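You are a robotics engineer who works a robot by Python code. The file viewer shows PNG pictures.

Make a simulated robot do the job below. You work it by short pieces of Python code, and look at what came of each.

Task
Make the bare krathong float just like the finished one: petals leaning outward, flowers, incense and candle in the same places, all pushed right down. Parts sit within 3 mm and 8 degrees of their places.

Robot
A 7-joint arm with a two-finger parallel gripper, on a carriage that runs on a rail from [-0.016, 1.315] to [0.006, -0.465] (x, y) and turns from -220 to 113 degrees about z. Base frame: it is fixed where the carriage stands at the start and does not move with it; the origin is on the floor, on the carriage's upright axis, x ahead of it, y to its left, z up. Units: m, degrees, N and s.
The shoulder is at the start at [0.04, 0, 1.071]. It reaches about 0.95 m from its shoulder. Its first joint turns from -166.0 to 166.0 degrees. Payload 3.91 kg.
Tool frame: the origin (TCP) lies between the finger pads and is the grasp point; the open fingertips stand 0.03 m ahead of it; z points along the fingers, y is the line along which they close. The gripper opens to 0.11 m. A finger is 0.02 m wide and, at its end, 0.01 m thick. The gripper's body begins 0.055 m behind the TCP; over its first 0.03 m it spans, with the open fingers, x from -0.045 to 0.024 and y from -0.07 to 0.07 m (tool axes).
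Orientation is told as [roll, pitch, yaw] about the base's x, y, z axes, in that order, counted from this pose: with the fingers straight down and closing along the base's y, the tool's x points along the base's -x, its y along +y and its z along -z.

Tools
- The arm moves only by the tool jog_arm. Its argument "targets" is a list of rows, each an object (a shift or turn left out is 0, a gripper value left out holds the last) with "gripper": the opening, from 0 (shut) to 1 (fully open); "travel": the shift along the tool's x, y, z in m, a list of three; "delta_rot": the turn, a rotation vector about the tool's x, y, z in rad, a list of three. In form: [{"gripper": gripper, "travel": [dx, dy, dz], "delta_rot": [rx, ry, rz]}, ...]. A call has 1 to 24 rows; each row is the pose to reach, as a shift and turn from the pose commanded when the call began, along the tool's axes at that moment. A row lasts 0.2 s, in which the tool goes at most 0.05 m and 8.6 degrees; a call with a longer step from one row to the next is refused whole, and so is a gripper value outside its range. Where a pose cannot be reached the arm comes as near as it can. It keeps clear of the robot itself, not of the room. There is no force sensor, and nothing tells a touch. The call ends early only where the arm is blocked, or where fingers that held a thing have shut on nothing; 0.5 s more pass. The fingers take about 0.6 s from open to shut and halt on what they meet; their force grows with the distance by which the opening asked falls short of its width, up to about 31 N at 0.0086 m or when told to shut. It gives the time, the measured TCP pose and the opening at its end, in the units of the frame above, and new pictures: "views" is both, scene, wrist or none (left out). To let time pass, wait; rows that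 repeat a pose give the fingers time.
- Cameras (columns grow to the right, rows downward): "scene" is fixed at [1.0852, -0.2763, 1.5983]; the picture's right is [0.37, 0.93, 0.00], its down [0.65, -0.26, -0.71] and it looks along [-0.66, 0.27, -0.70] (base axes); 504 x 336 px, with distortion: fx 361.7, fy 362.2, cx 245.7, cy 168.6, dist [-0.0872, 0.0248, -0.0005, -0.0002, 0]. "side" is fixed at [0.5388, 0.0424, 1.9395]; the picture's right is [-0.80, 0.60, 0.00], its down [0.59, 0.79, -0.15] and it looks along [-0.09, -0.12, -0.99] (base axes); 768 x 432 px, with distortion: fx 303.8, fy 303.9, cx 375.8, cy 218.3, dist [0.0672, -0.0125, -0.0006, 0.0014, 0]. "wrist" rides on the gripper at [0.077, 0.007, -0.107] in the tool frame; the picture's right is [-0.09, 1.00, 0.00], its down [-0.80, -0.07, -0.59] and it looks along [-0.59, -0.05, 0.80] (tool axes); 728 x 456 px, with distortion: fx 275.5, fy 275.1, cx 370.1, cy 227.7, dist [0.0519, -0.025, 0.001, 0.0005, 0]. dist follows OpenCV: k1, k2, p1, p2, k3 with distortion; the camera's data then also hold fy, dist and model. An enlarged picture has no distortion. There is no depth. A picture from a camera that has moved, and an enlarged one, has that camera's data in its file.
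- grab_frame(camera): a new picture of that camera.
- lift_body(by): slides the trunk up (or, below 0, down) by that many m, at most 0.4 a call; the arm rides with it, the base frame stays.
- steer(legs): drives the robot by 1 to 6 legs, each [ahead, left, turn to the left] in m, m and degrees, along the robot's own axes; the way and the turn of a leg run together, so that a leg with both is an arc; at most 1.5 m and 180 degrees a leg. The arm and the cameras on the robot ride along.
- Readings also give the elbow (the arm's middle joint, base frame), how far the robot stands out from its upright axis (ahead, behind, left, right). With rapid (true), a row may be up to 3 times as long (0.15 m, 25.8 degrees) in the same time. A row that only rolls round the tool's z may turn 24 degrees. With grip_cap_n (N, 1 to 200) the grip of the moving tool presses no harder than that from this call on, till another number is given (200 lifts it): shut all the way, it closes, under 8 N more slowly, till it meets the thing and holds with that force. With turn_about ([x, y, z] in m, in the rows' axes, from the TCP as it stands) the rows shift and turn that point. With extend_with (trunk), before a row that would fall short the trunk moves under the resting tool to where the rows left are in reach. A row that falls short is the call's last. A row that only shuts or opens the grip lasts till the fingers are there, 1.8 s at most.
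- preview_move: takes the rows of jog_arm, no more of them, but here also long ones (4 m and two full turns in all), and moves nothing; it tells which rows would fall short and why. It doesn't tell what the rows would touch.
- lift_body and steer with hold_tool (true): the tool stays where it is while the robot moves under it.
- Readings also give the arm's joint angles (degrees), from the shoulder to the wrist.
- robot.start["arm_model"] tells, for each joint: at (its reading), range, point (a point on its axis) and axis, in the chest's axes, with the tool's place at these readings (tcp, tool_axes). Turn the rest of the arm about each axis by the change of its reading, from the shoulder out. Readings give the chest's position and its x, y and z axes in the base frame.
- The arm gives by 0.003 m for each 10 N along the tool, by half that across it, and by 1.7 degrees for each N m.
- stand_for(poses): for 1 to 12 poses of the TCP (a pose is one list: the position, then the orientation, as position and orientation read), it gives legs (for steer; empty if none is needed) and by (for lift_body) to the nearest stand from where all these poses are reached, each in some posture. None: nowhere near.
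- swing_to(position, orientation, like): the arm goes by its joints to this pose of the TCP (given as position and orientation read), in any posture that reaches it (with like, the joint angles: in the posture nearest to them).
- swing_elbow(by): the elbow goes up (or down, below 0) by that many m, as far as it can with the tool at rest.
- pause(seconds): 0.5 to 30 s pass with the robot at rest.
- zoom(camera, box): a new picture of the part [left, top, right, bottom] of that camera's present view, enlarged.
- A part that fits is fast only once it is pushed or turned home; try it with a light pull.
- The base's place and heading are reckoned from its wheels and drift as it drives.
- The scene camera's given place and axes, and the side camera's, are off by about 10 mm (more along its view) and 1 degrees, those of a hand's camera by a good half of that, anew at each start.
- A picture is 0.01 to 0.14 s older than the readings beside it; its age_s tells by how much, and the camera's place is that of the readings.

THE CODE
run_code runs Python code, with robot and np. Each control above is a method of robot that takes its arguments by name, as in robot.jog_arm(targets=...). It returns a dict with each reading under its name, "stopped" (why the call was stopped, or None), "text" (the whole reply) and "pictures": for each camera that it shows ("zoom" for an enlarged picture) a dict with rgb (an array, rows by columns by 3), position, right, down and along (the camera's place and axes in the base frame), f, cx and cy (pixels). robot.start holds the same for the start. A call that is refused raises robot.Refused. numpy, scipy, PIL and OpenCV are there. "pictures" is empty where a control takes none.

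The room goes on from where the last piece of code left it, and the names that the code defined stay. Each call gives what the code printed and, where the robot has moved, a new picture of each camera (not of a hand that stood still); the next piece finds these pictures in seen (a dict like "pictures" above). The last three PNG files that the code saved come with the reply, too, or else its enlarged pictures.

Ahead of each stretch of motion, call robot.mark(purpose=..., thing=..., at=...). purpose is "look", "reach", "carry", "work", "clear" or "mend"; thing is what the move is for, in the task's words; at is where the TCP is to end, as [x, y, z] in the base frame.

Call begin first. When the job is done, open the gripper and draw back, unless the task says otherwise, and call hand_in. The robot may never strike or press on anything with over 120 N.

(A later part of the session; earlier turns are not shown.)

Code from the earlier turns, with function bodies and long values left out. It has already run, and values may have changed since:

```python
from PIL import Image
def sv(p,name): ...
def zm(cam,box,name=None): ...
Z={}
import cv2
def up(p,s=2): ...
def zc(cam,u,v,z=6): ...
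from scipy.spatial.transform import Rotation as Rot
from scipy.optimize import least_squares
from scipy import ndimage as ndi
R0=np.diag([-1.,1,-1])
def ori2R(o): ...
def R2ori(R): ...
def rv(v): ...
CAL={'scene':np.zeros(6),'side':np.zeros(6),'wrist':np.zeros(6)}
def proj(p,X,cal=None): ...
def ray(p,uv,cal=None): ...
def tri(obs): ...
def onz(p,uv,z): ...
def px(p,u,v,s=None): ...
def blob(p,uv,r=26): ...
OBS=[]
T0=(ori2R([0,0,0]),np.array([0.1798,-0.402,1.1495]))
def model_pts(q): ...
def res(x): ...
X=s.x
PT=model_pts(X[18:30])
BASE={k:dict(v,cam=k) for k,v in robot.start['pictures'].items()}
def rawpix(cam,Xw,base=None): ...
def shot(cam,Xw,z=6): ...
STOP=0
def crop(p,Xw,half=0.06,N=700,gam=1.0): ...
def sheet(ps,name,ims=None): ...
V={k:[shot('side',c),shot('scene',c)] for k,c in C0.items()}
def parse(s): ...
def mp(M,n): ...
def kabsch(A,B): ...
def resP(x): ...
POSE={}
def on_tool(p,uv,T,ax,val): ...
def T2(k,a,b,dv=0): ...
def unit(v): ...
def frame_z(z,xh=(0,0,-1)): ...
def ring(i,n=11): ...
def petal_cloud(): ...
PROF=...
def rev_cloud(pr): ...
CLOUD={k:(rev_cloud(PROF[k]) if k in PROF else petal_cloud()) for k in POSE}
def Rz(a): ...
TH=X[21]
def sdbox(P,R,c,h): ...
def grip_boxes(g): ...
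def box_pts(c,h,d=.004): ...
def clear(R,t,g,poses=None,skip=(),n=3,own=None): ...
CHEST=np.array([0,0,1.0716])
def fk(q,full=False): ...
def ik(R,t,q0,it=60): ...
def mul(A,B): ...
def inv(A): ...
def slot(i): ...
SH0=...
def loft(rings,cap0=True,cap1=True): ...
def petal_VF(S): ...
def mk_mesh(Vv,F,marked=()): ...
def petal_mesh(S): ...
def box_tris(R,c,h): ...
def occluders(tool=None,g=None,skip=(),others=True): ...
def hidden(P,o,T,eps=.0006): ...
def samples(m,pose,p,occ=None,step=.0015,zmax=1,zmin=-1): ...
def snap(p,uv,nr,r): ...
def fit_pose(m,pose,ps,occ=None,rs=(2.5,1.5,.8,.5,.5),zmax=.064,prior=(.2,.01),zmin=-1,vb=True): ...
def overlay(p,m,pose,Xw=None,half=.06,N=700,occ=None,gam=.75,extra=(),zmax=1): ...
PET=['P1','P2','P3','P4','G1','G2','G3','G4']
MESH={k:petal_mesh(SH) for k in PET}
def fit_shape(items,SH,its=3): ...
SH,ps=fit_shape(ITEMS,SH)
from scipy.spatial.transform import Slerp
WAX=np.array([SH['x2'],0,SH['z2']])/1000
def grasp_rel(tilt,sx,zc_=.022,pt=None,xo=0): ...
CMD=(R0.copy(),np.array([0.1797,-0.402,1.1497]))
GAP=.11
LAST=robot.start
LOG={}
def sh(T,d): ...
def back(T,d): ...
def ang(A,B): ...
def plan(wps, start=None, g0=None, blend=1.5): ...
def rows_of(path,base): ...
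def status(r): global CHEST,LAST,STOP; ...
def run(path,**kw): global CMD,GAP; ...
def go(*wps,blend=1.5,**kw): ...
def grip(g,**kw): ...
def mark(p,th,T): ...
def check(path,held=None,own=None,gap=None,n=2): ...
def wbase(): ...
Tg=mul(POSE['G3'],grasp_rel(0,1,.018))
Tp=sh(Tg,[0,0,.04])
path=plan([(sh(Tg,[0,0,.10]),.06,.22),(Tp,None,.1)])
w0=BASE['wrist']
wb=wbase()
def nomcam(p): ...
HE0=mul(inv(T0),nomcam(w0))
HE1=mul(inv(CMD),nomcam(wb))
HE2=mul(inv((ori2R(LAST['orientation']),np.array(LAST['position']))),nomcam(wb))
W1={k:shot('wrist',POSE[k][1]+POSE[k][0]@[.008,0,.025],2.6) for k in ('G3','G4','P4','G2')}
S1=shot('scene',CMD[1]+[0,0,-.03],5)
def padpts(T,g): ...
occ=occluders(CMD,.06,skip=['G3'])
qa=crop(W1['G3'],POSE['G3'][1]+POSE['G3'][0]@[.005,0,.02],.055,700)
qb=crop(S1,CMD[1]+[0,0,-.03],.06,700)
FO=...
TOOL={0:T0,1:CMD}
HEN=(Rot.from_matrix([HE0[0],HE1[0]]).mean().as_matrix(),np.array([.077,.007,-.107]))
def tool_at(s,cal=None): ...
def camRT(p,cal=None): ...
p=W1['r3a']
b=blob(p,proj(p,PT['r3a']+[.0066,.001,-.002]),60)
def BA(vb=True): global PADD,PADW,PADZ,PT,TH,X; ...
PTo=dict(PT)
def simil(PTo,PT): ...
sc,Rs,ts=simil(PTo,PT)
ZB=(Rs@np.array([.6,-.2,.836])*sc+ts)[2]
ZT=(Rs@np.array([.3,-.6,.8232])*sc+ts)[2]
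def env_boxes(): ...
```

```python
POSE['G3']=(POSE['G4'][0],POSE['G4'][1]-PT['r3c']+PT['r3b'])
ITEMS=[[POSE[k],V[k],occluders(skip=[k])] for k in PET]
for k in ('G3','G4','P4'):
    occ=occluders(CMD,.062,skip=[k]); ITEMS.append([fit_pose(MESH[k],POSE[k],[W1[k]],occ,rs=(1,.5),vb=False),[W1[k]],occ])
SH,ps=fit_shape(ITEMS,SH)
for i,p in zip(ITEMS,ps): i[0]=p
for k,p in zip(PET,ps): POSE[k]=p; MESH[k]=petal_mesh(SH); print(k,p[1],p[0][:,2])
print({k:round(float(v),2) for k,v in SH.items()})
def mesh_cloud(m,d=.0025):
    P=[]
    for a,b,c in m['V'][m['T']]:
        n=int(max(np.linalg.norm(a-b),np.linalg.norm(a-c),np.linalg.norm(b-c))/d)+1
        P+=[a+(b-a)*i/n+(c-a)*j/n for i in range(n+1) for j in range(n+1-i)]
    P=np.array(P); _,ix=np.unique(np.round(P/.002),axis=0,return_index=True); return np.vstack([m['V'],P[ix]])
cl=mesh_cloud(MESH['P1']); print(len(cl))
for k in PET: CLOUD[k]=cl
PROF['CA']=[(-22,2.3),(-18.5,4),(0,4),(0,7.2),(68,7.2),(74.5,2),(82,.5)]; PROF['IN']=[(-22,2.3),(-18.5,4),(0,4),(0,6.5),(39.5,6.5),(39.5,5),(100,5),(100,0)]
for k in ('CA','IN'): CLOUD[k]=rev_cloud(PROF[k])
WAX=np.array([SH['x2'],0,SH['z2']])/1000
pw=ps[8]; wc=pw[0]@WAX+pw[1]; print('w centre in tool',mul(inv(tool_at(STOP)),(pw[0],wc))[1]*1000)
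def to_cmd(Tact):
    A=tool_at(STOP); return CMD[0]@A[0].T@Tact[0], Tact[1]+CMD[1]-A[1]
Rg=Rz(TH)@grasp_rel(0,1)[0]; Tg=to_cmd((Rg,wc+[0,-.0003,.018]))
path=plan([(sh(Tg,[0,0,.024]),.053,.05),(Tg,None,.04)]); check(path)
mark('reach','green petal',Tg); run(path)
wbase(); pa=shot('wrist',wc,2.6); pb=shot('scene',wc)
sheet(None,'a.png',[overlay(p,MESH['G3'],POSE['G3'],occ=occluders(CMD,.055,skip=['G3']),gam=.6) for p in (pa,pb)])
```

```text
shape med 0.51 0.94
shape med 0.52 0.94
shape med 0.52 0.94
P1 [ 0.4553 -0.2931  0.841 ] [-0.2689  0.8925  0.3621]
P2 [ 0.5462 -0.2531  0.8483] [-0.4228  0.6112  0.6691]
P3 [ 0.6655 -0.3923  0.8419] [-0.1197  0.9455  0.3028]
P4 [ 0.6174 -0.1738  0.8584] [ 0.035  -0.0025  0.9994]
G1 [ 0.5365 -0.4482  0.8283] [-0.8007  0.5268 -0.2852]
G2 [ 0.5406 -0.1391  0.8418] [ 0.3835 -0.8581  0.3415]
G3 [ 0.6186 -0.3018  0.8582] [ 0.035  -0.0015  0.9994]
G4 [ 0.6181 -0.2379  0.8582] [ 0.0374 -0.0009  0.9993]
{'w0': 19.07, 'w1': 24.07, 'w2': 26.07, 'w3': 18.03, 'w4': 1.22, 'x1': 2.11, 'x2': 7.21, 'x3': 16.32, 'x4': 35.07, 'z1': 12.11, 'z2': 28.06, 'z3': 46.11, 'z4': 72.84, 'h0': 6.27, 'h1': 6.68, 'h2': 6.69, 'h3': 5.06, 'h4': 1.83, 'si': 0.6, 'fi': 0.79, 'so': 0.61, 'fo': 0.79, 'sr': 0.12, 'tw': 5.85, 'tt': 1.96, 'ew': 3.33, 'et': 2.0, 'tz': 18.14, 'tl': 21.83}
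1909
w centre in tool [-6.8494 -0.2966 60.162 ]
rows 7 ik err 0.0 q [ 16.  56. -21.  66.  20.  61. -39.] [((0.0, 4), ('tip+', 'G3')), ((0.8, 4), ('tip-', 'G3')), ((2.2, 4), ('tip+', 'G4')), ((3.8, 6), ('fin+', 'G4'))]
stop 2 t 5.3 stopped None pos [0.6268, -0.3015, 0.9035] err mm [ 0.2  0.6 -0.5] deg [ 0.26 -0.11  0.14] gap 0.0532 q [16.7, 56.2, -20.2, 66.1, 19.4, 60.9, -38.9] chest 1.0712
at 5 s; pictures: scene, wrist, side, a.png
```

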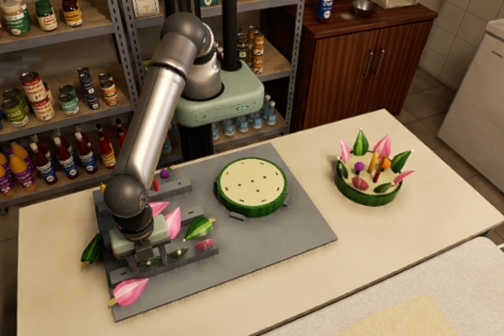

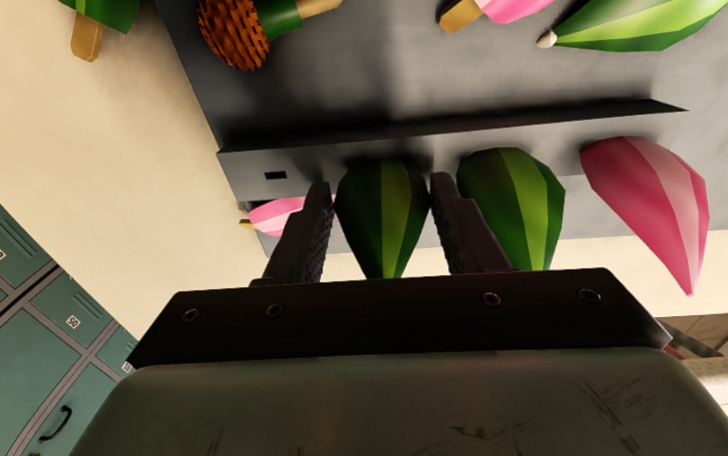

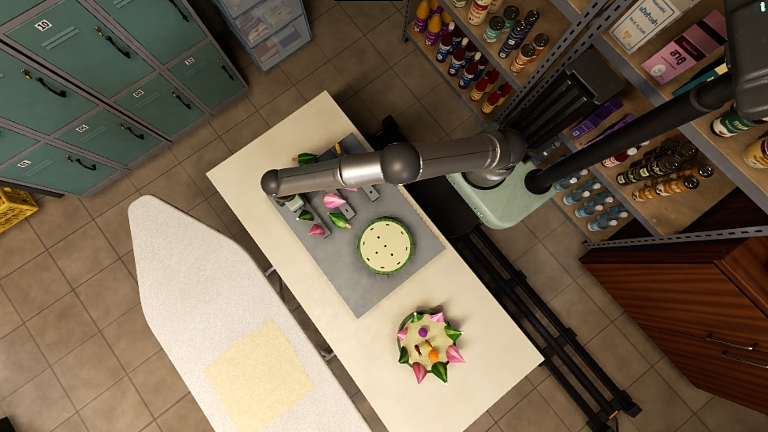

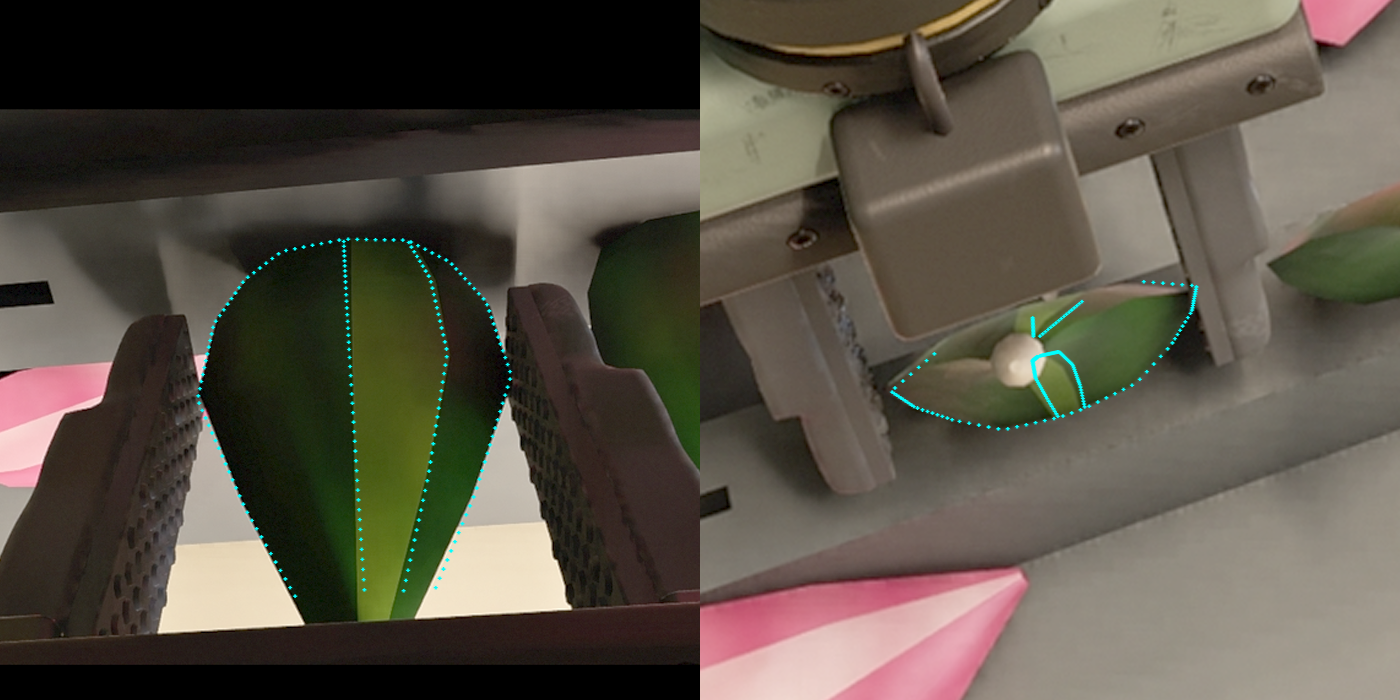

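```python
grip(0.0)
pa=shot('wrist',wc,2.6); pb=shot('scene',wc)
occ=occluders(CMD,.052,skip=['G3'])
A=fit_pose(MESH['G3'],POSE['G3'],[pa],occ); B=fit_pose(MESH['G3'],POSE['G3'],[pb],occ)
def dpose(A,B): 
    D=mul(inv(B),A); return (D[1]*1000).round(2),np.degrees(Rot.from_matrix(D[0]).as_rotvec()).round(2)
print(dpose(A,(Rz(TH),PT['r3b'])),dpose(B,(Rz(TH),PT['r3b'])))
sheet(None,'a.png',[overlay(p,MESH['G3'],A,occ=occ,gam=.6) for p in (pa,pb)])
```

```text
stop 3 t 6.3 stopped None pos [0.6267, -0.3013, 0.9037] err mm [ 0.1  0.8 -0.3] deg [ 0.06 -0.11 -0.16] gap 0.0506 q [16.6, 56.2, -20.4, 66.1, 19.4, 60.8, -38.5] chest 1.0712
  fit n [179] med 0.27 inl 0.98
  fit n [126] med 0.94 inl 0.73
(array([-0.19,  0.91,  0.32]), array([ 1.98,  1.35, -2.18])) (array([-2.05, -0.89, -2.74]), array([ 0.47,  4.08, -1.9 ]))
at 6 s; pictures: scene, wrist, side, a.png
```

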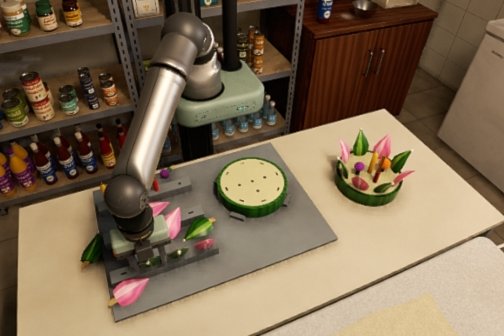

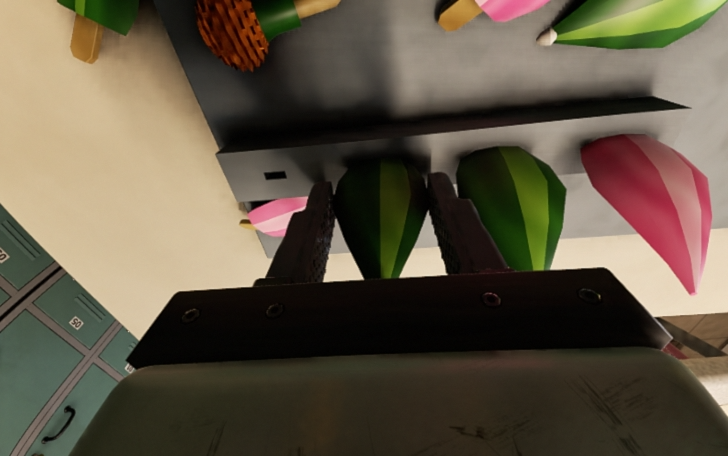

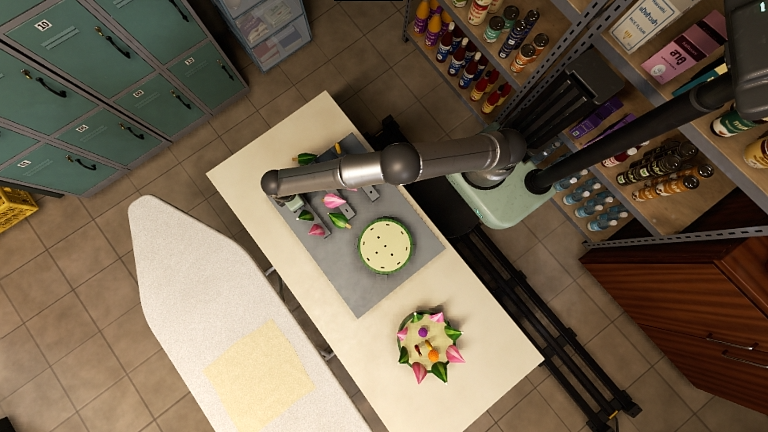

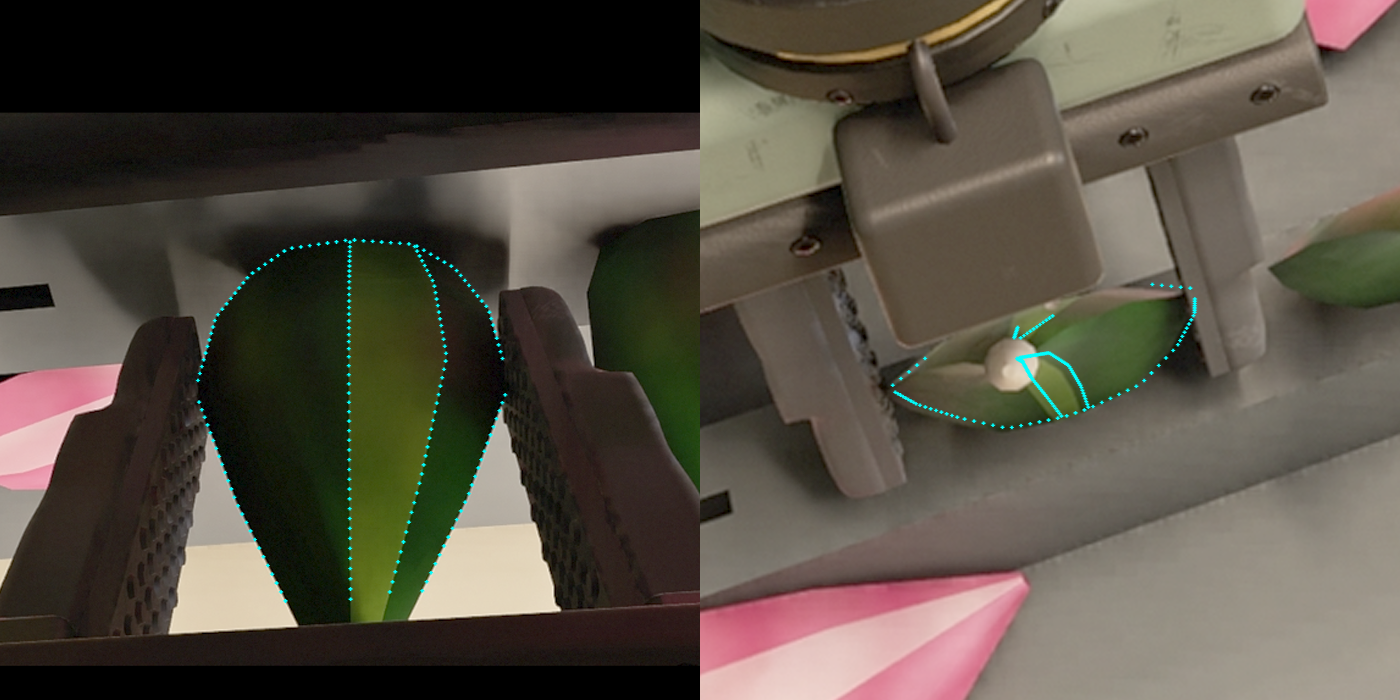

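```python
HELD=('G3',mul(inv(tool_at(STOP)),A)); print(dpose(HELD[1],inv(grasp_rel(0,1,.018))))
TARGET=slot(2)
def hand_for(T,h): return mul(sh(T,[0,0,h]),inv(HELD[1]))
Th=hand_for(TARGET,.027)
path=plan([(sh(CMD,[0,0,.03]),None,.05),(sh(CMD,[-.01,0,.10]),None,.2),(sh(Th,[0,0,.045]),None,.22),(Th,None,.08)]); check(path,HELD,gap=.052)
mark('carry','green petal',hand_for(TARGET,0)); run(path)
```

```text
(array([-1.23,  1.28,  0.53]), array([ 2.05,  1.34, -2.17]))
rows 21 ik err 0.0 q [-10.  23.   1. 119.   1.  36. -82.] [((2.7, 0), ('tip+', 'G4')), ((5.5, 0), ('fin+', 'G4')), ((12.6, 0), ('held', 'G4')), ((19.0, 0), ('tip+', 'rack3')), ((19.1, 0), ('tip-', 'rack3'))]
stop 4 t 10.8 stopped None pos [0.4746, 0.0923, 0.945] err mm [0.7 0.3 0.1] deg [ 0.39  0.09 -0.17] gap 0.0506 q [-10.3, 22.6, 1.3, 118.7, 1.3, 36.5, -82.1] chest 1.0712
at 11 s; pictures: scene, wrist, side
```

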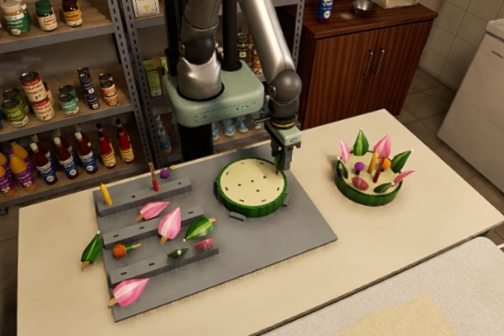

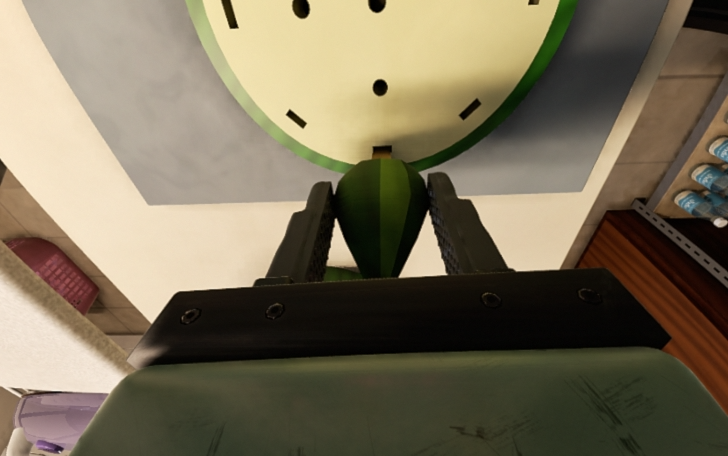

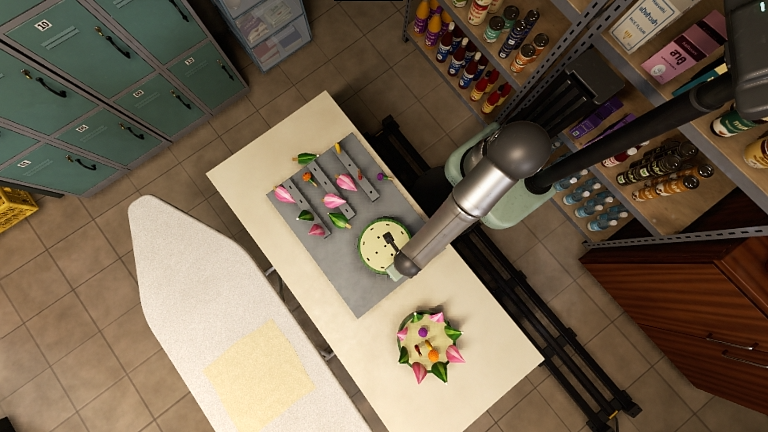

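```python
def hole_obs(p,n):
    c=PT[n]; g=np.arange(-130,131)*1e-4; Xg=np.stack([c[0]+g[None]+0*g[:,None],c[1]+g[:,None]+0*g[None],np.full((261,261),c[2])],-1)
    uv=proj(p,Xg).astype(np.float32); H,W=p['rgb'].shape[:2]
    I=cv2.remap(p['rgb'].astype(np.float32).mean(2),uv[...,0],uv[...,1],cv2.INTER_LINEAR,borderMode=cv2.BORDER_REPLICATE)
    bg=cv2.morphologyEx(cv2.GaussianBlur(I,(0,0),4),cv2.MORPH_CLOSE,np.ones((115,115),np.uint8))
    L,k=ndi.label(I<bg*.62); A0=60.5 if n[0]=='s' or n[:2] in('r2','r3') else 58.
    for l in range(1,k+1):
        M=L==l
        if M.sum()<2000: continue
        M=ndi.binary_fill_holes(M); a=M.sum()/100
        if abs(a/A0-1)>.13 or M[0].any() or M[-1].any() or M[:,0].any() or M[:,-1].any(): continue
        u=uv[M]
        if u.min()<1 or u[:,0].max()>W-2 or u[:,1].max()>H-2: continue
        return proj(p,Xg[M].mean(0)),a
    return None
FILLED={'r1a','r1c','r3c','r3d'}
def vis_occ():
    T=occluders(tool_at(STOP),LAST['finger_gap']+.002,skip=[HELD[0]] if HELD else ())
    if HELD and HELD[0] in MESH:
        R,t=mul(tool_at(STOP),HELD[1]); m=MESH[HELD[0]]; T=np.vstack([T,(m['V']@R.T+t)[m['T']]])
    return T
def locate_hand(maxn=8):
    wb=wbase(); R,o=camRT(wb); T=vis_occ(); new=[]
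    for n in sorted(PT,key=lambda n:np.linalg.norm(PT[n]-CMD[1])):
        if n in FILLED or len(new)>=maxn: continue
        Y=(PT[n]-o)@R
        if Y[2]<.03 or abs(Y[0]/Y[2])>1.25 or abs(Y[1]/Y[2])>.8: continue
        if hidden(PT[n]+np.array([[0,0,.0005],[.005,0,.0005],[-.005,0,.0005],[0,.005,.0005],[0,-.005,.0005]]),o,T).any(): continue
        p=shot('wrist',PT[n],4); r=hole_obs(p,n)
        if r is not None: new.append((n,p,r[0]))
    OBS[:]=[x for x in OBS if not(x[1]['cam']=='wrist' and x[1]['stop']==STOP)]+new
    def f(x):
        cal=dict(CAL); cal[STOP]=x
        return np.concatenate([(proj(p,PT[n],cal)-b)/.3 for n,p,b in new]+[x/np.array([.004]*3+[.001]*3)])
    s=least_squares(f,np.zeros(6),loss='soft_l1'); CAL[STOP]=s.x
    print(' hand from',[n for n,_,_ in new],'deg',np.degrees(s.x[:3]).round(2),'mm',(s.x[3:]*1000).round(2),'maxres',abs(s.fun[:-6]).max().round(1) if new else None)
locate_hand()
def slot_pts(T,round_=False):
    if round_: a=np.linspace(0,2*np.pi,24); P=np.c_[.0043*np.cos(a),.0043*np.sin(a),0*a]
    else: P=np.array([[sx*.00235,y,0] for sx in(-1,1) for y in np.linspace(-.00635,.00635,9)]+[[0,s*.00635,0] for s in(-1,1)])
    return P@T[0].T+T[1]
def measure(show=True,cams=('wrist','scene','side'),rs=(2.5,1.5,.8,.5,.5),upd=True):
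    global HELD,CUR,MP
    k=HELD[0]; P=mul(tool_at(STOP),HELD[1]); m=MESH[k]; tip=P[1]+P[0]@[0,0,-.022]
    occ=occluders(tool_at(STOP),LAST['finger_gap']+.002,skip=[k]); c=P[1]+P[0]@[.003,0,.02]
    MP=[shot('wrist',c,2.6),shot('wrist',tip if tip[2]>TARGET[1][2] else TARGET[1],6),shot('scene',c),shot('side',c)]
    P2=fit_pose(m,P,[p for p in MP if p['cam'] in cams],occ,rs=rs,zmax=.064 if k in PET else 1); CUR=P2
    H=mul(inv(tool_at(STOP)),P2); print(' in-hand change',dpose(H,HELD[1]))
    if upd: HELD=(k,H)
    d=dpose(P2,TARGET); tp=TARGET[0].T@(P2[1]+P2[0]@[0,0,-.022]-TARGET[1]); print(' base vs target',d,'tip',(tp*1000).round(2))
    if show:
        ex=[slot_pts(TARGET,k not in PET)]
        Image.fromarray(np.vstack([np.hstack([overlay(p,m,P2,c,.06,500,occ,.6) for p in (MP[0],MP[2],MP[3])]),np.hstack([overlay(p,m,P2,TARGET[1]+[0,0,.005],.017,500,occ,.6,ex) for p in MP[1:]])])).save('a.png')
measure()
for c in ('wrist','scene'):
    P2=fit_pose(MESH['G3'],CUR,[p for p in MP if p['cam']==c],occluders(tool_at(STOP),.0526,skip=['G3'])); print(c,dpose(P2,CUR))
Image.fromarray(np.hstack([overlay(shot(c,CMD[1]+[0,-.03,.08],3),None,None,CMD[1]+[0,-.03,.08],.12,700,extra=[box_pts(*grip_boxes(.05)['cam'],d=.02)@CMD[0].T+CMD[1]]) for c in('scene','side')])).save('b.png')
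```

```text
hand from ['ho', 's3', 's1'] deg [-0.01  0.07 -0.25] mm [ 0.68 -0.36  0.34] maxres 0.3
  fit n [245, 128, 159] med 0.66 inl 0.92
 in-hand change (array([0.38, 0.06, 0.21]), array([ 0.11, -1.21,  0.04]))
 base vs target (array([ 0.01, -0.53, 27.55]), array([ 0.18, -1.2 , -0.21])) tip [ 0.47 -0.46  5.56]
  fit n [246, 126] med 0.36 inl 0.97
wrist (array([ 0.21, -0.01, -0.48]), array([-0.01,  0.26, -0.06]))
  fit n [154] med 0.73 inl 0.86
scene (array([ 0.76,  1.63, -1.32]), array([ 0.24,  0.11, -0.26]))
at 11 s; pictures: a.png, b.png
```

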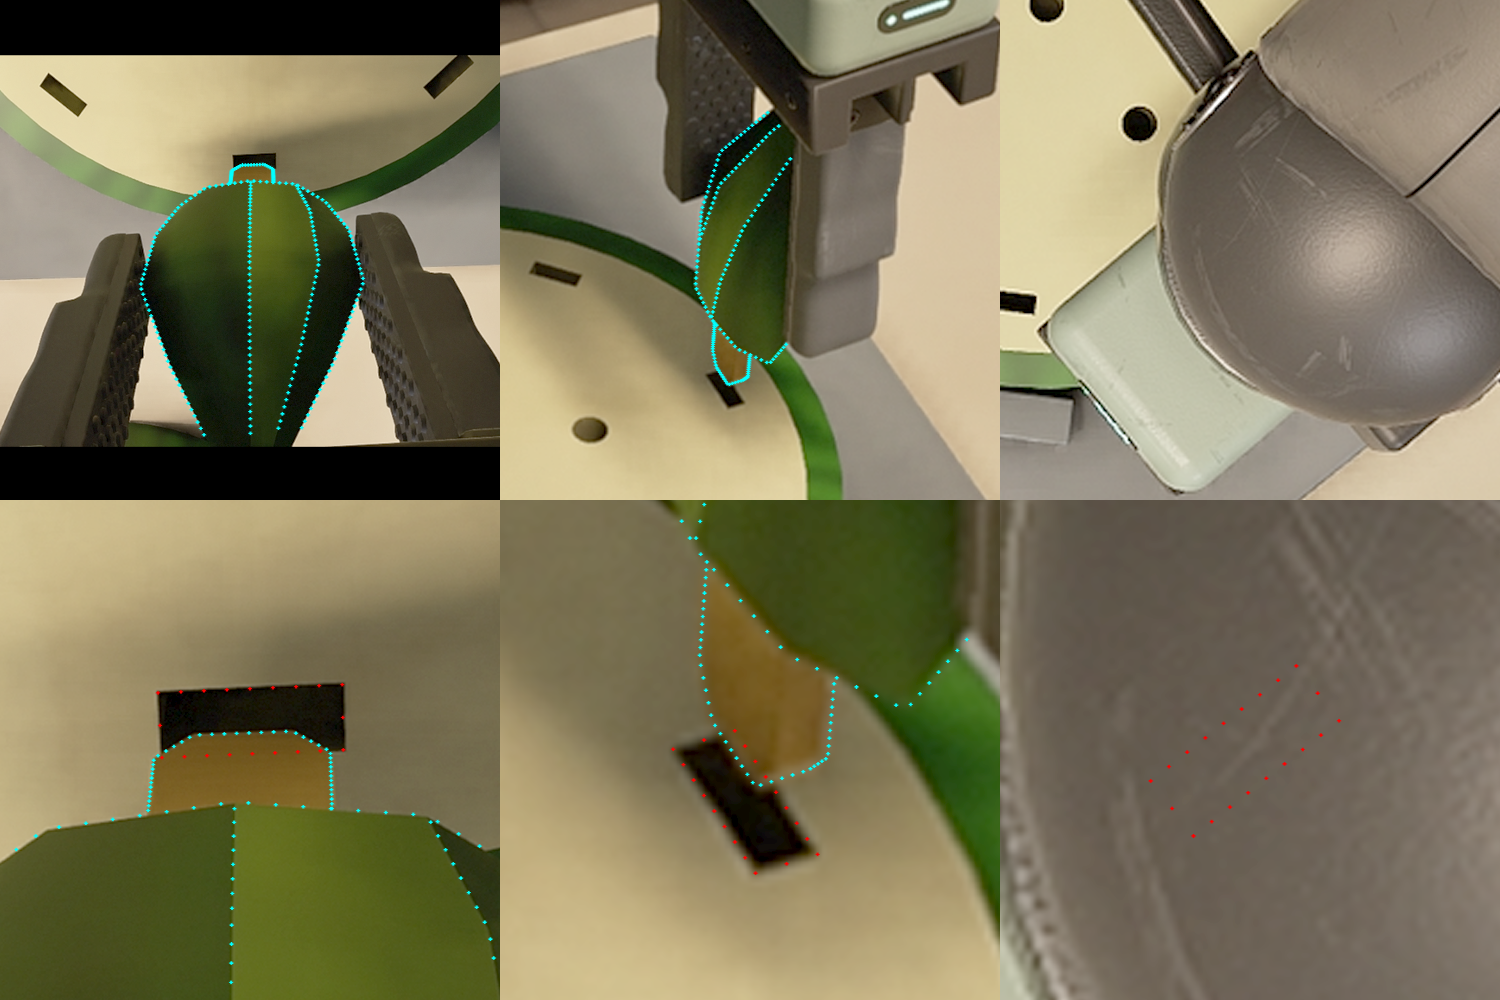

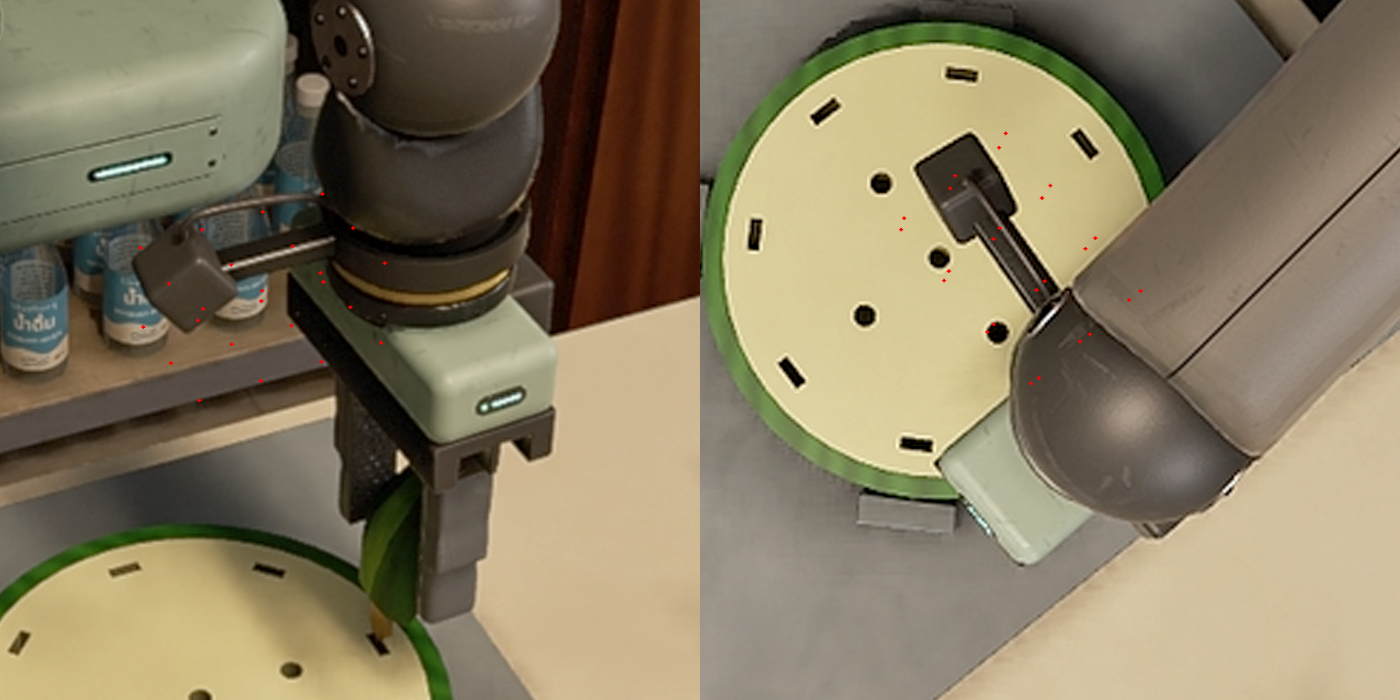

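```python
_gb=grip_boxes
def grip_boxes(g):
    B=_gb(g); B['cam']=(np.array([.087,.007,-.12]),np.array([.018,.015,.02])); B['brk']=(np.array([.05,.005,-.12]),np.array([.02,.008,.007])); B['wrist']=(np.array([0,0,-.18]),np.array([.04,.04,.07])); return B
def aim(h,dx=0,dy=0): return to_cmd(mul(mul(TARGET,(np.eye(3),np.array([dx,dy,h]))),inv(HELD[1])))
go((aim(.0232),None,.02),blend=.5); locate_hand(); measure(rs=(1,.5,.5))
```

```text
stop 5 t 11.7 stopped None pos [0.4729, 0.0937, 0.9402] err mm [-0.2  0.7 -0.2] deg [ 0.1   0.02 -0.08] gap 0.0506 q [-11.8, 23.2, 0.4, 118.9, -0.6, 35.7, -80.3] chest 1.0712
 hand from ['ho', 's3', 's1'] deg [-0.04  0.02 -0.09] mm [ 0.69 -0.79 -0.52] maxres 0.1
  fit n [247, 129, 166] med 0.58 inl 0.91
 in-hand change (array([ 0.1 ,  0.  , -0.18]), array([ 0.  , -0.04, -0.05]))
 base vs target (array([-0.35, -0.05, 22.15]), array([-0.05, -0.01,  0.11])) tip [-0.34 -0.07  0.15]
at 12 s; pictures: scene, wrist, side, a.png
```

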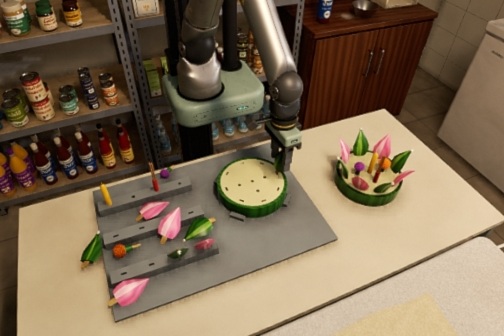

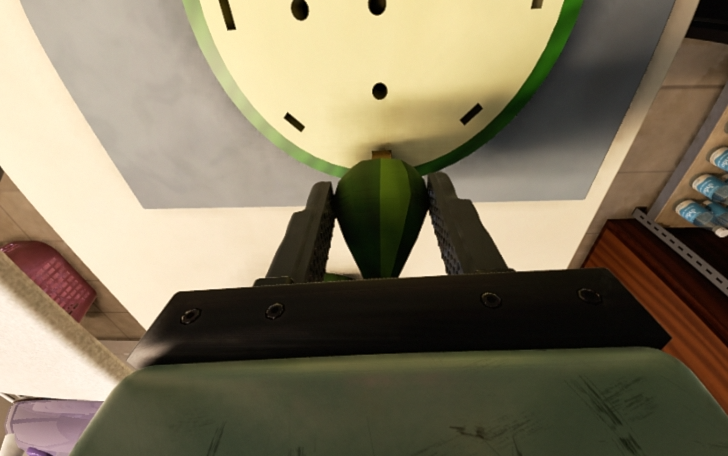

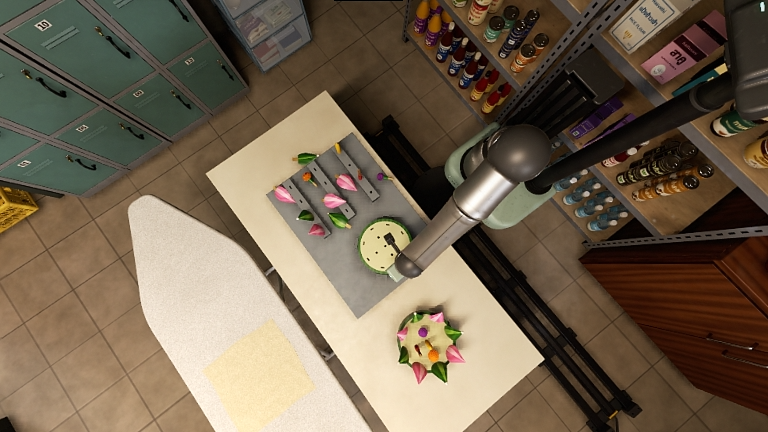

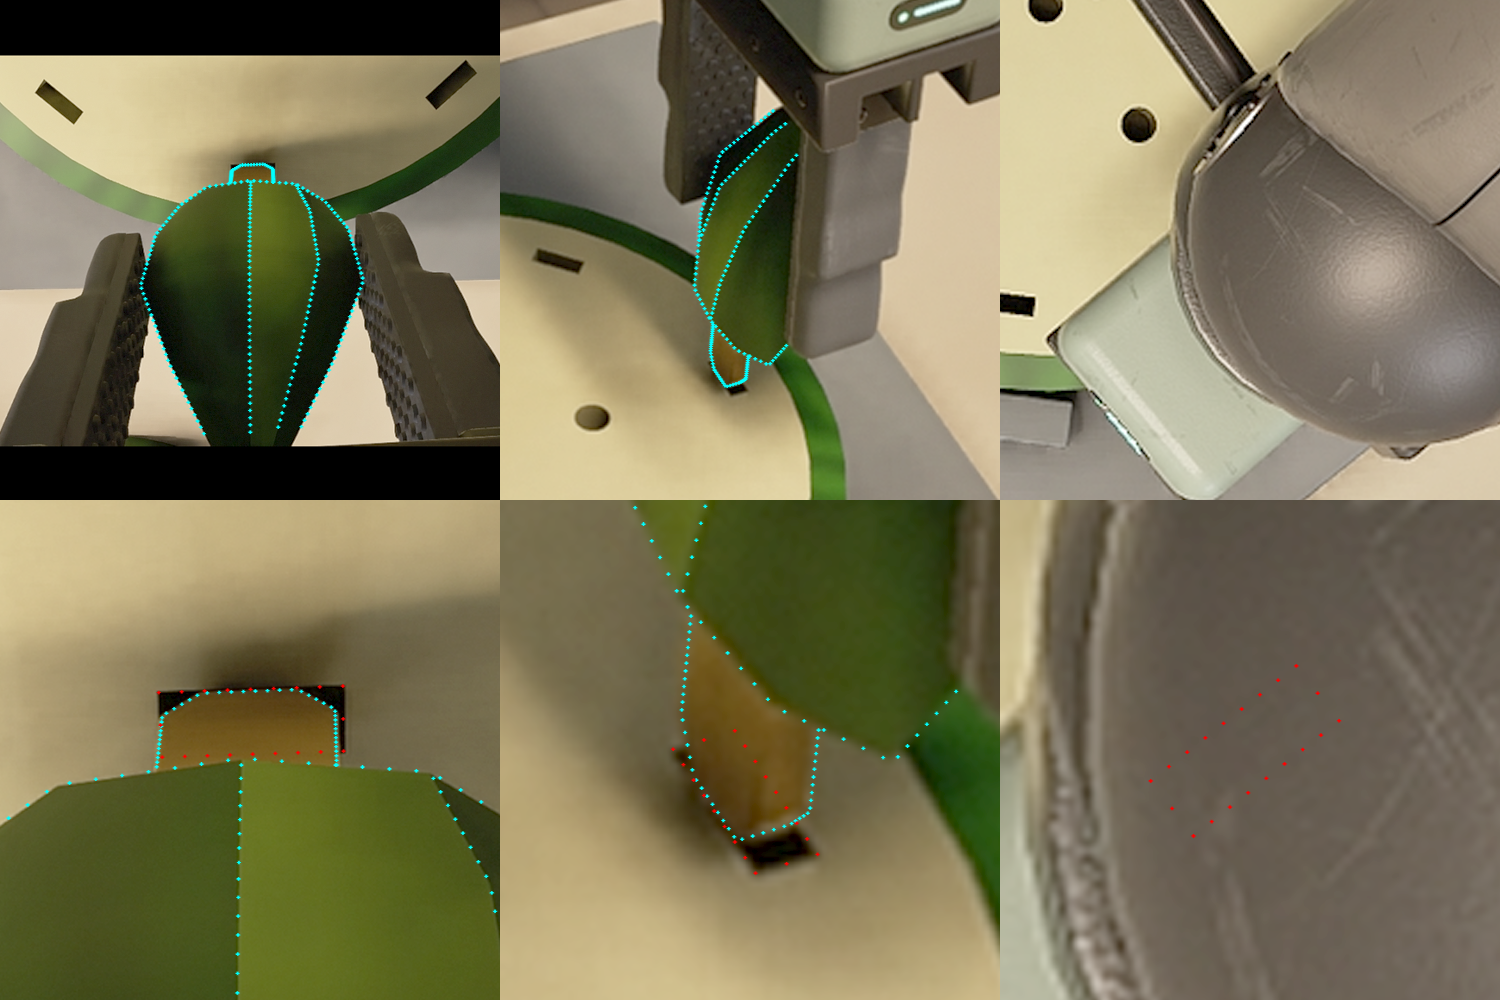

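```python
mark('work','green petal',aim(0))
go((aim(.0215),None,.005),(aim(.016),None,.02),blend=.5); locate_hand(); measure(rs=(1.5,1,.5,.5))
```

```text
stop 6 t 12.6 stopped None pos [0.4743, 0.0935, 0.9346] err mm [1.2 0.2 0.4] deg [ 0.11 -0.03  0.03] gap 0.0506 q [-11.9, 23.8, 0.4, 118.9, -0.6, 35.1, -80.2] chest 1.0712
 hand from ['ho', 's3', 's1'] deg [-0.03  0.01  0.02] mm [ 1.13 -0.43  0.65] maxres 0.2
  fit n [225, 114, 139] med 0.53 inl 0.9
 in-hand change (array([ 0.06,  0.01, -0.  ]), array([ 0.03, -0.35,  0.04]))
 base vs target (array([ 0.41, -0.46, 17.17]), array([ 0.02, -0.35,  0.15])) tip [ 0.55 -0.45 -4.83]
at 13 s; pictures: scene, wrist, side, a.png
```

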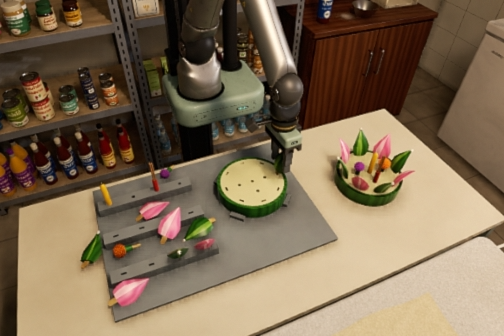

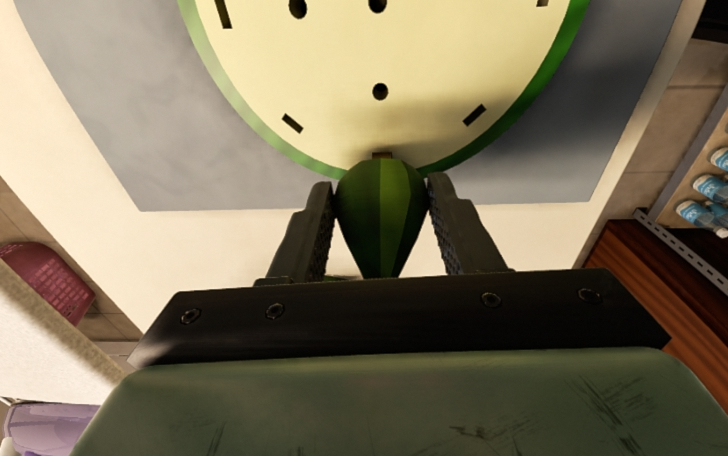

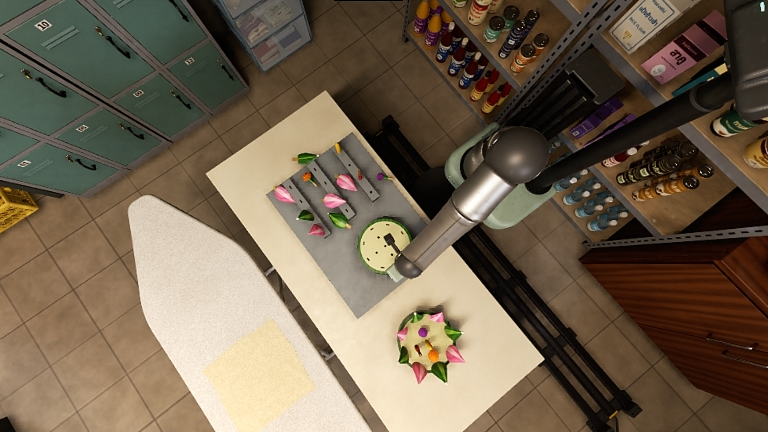

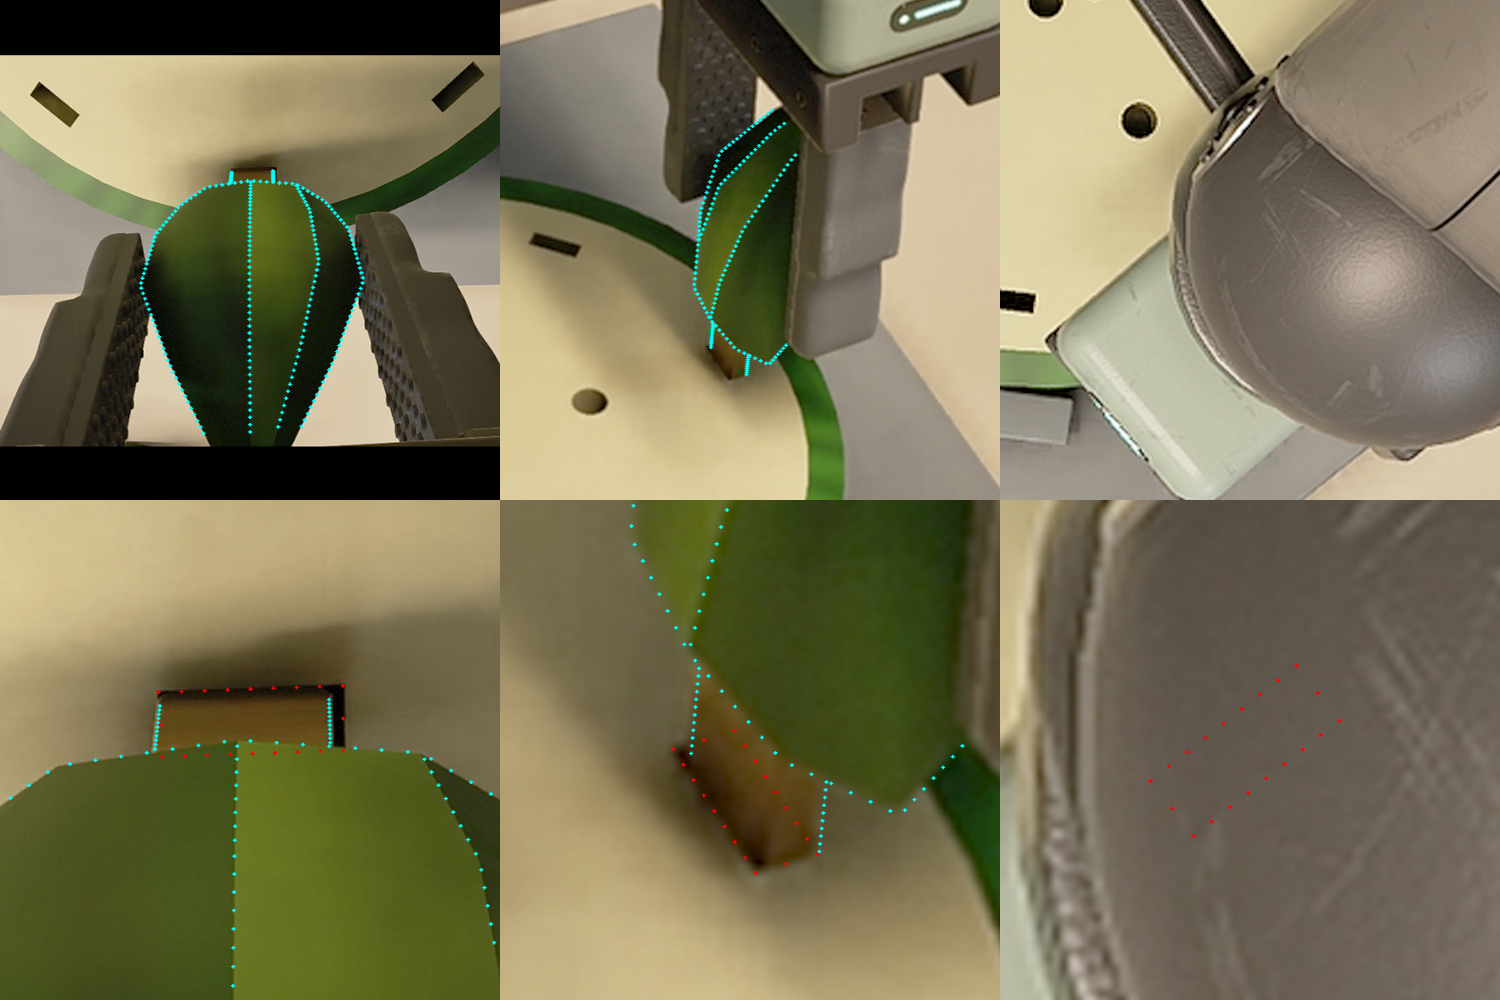

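```python
Thome=aim(0,.0002,-.0002)
go((sh(Thome,[0,0,.003]),None,.035),(sh(Thome,[0,0,-.003]),None,.015),blend=.5); locate_hand(); measure(rs=(2.5,1.5,1,.5,.5))
```

```text
stop 7 t 13.8 stopped None pos [0.4731, 0.0926, 0.9176] err mm [ 0.2 -0.8  3.6] deg [-0.05  0.17  0.28] gap 0.0506 q [-12.3, 25.9, 0.2, 119.4, -1.3, 32.7, -79.5] chest 1.0714
 hand from ['ho', 's3', 's1'] deg [-0.06  0.05  0.08] mm [ 0.48 -1.18  3.3 ] maxres 0.2
  fit n [197, 108, 103] med 0.51 inl 0.93
 in-hand change (array([ 0.33, -0.02, -0.01]), array([-0.06, -0.98,  0.  ]))
 base vs target (array([-0.23,  0.46, -0.36]), array([-0.01, -0.95,  0.06])) tip [  0.13   0.46 -22.36]
at 14 s; pictures: scene, wrist, side, a.png
```

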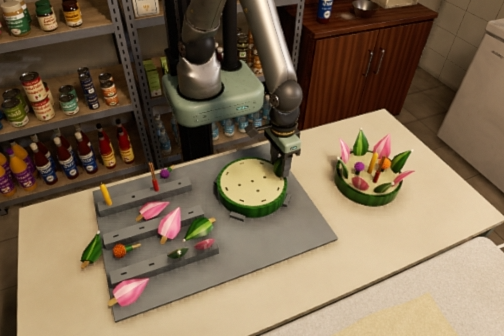

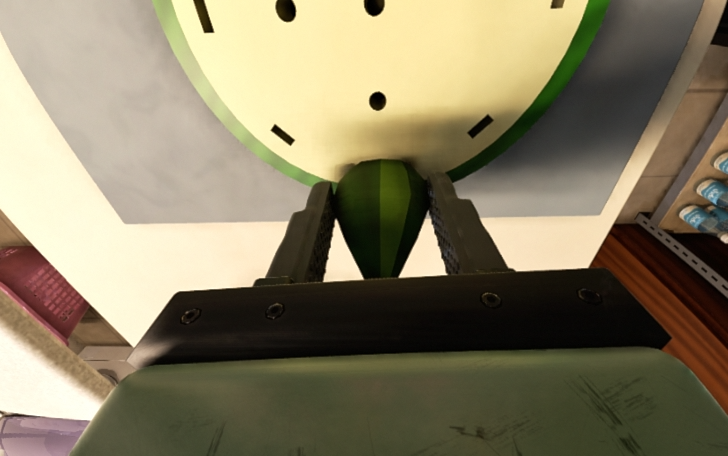

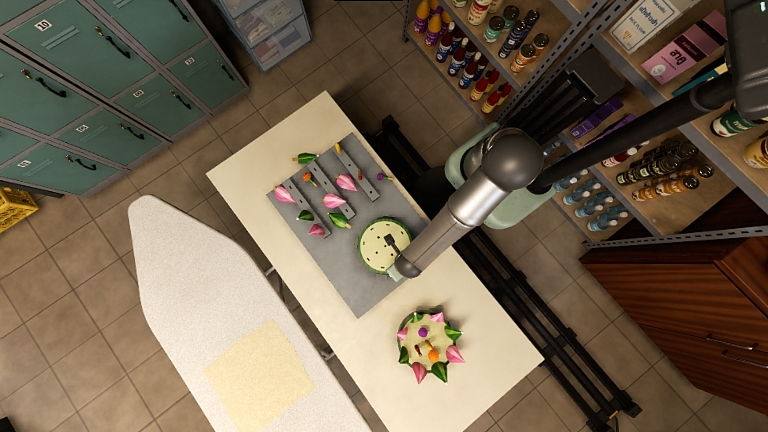

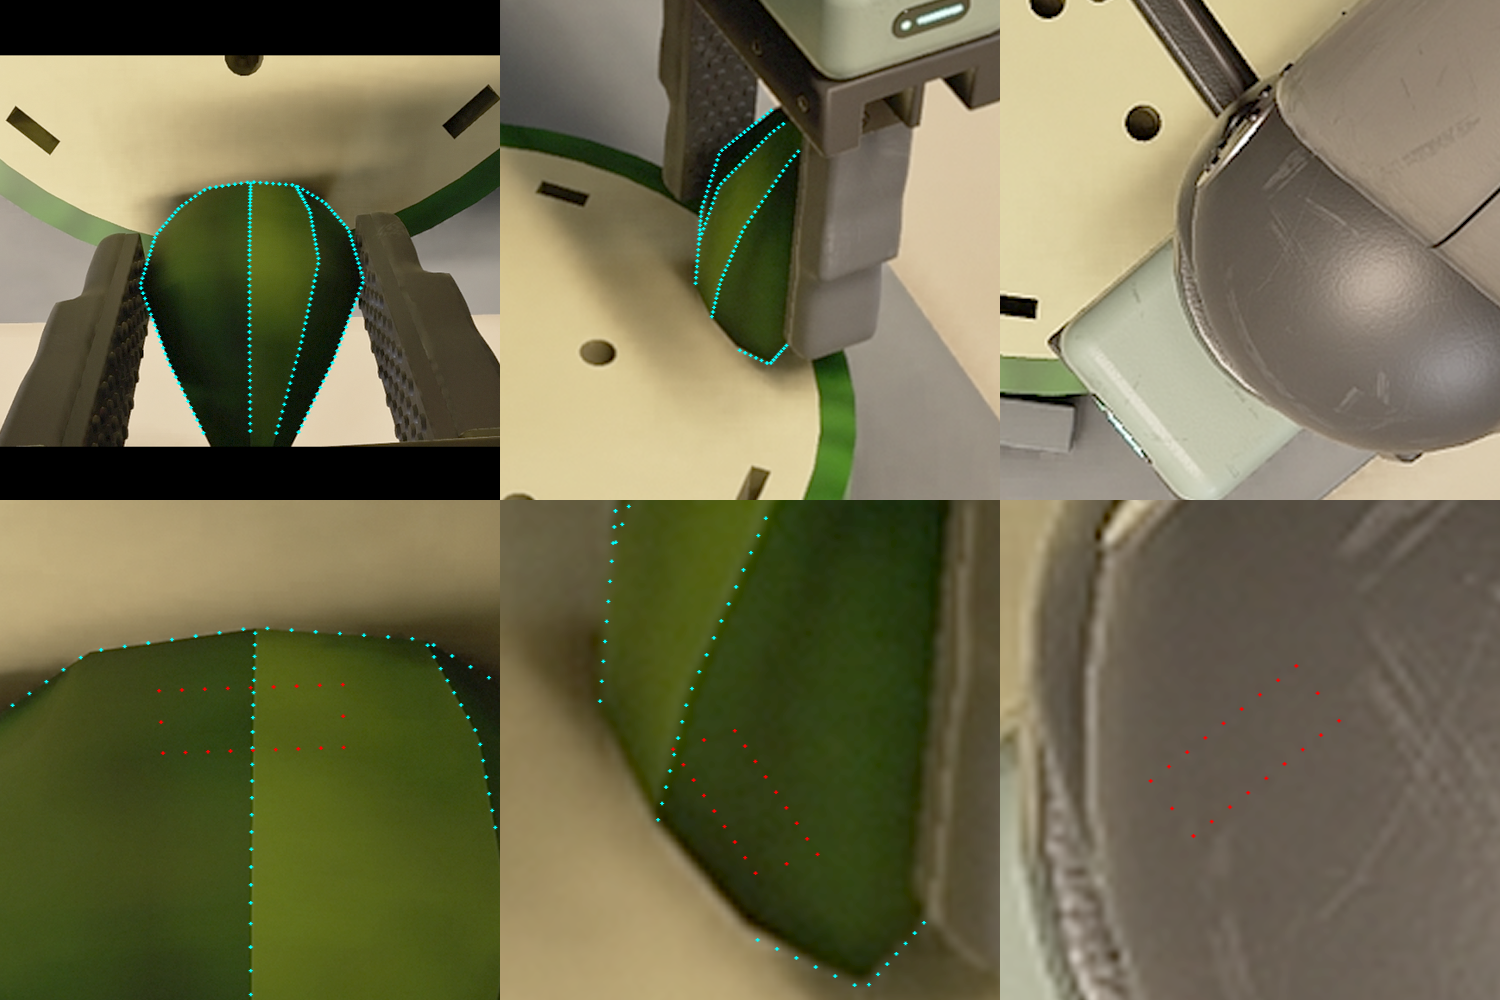

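```python
Tseat=tool_at(STOP); 
go((sh(CMD,[0,0,Tseat[1][2]-CMD[1][2]+.001]),None,.015),blend=.5); locate_hand(); measure(rs=(1.5,1,.5,.5),show=False)
ps=shot('scene',PT['c'],5.3)
for n in ('c','hi','hp','s0','s5','s7'):
    r=hole_obs(ps,n); print(n,None if r is None else (r[0]-proj(ps,PT[n]),r[1]))
```

```text
stop 8 t 14.5 stopped None pos [0.4727, 0.0939, 0.9188] err mm [-0.2  0.5  0.5] deg [-0.14  0.17  0.18] gap 0.0506 q [-12.2, 25.7, 0.2, 119.4, -1.2, 32.9, -79.6] chest 1.0711
 hand from ['ho', 's3', 's1'] deg [-0.01  0.15  0.08] mm [ 0.55 -1.25 -0.66] maxres 0.3
  fit n [199, 108, 120] med 0.56 inl 0.92
 in-hand change (array([-0.05,  0.  ,  0.  ]), array([0.02, 0.15, 0.02]))
 base vs target (array([-0.31,  0.47, -0.02]), array([ 0.1 , -0.85,  0.08])) tip [  0.02   0.51 -22.02]
c (array([-0.2194, -0.1033]), np.float64(59.85))
hi (array([-0.1547, -0.0726]), np.float64(59.81))
hp (array([-0.2201, -0.0429]), np.float64(59.8))
s0 (array([-0.0505, -0.1603]), np.float64(59.25))
s5 (array([-0.3324, -0.034 ]), np.float64(58.89))
s7 (array([-0.0338, -0.0502]), np.float64(59.91))
at 15 s; pictures: scene, wrist, side, 126_zoom.png, 127_zoom.png, 128_zoom.png
```

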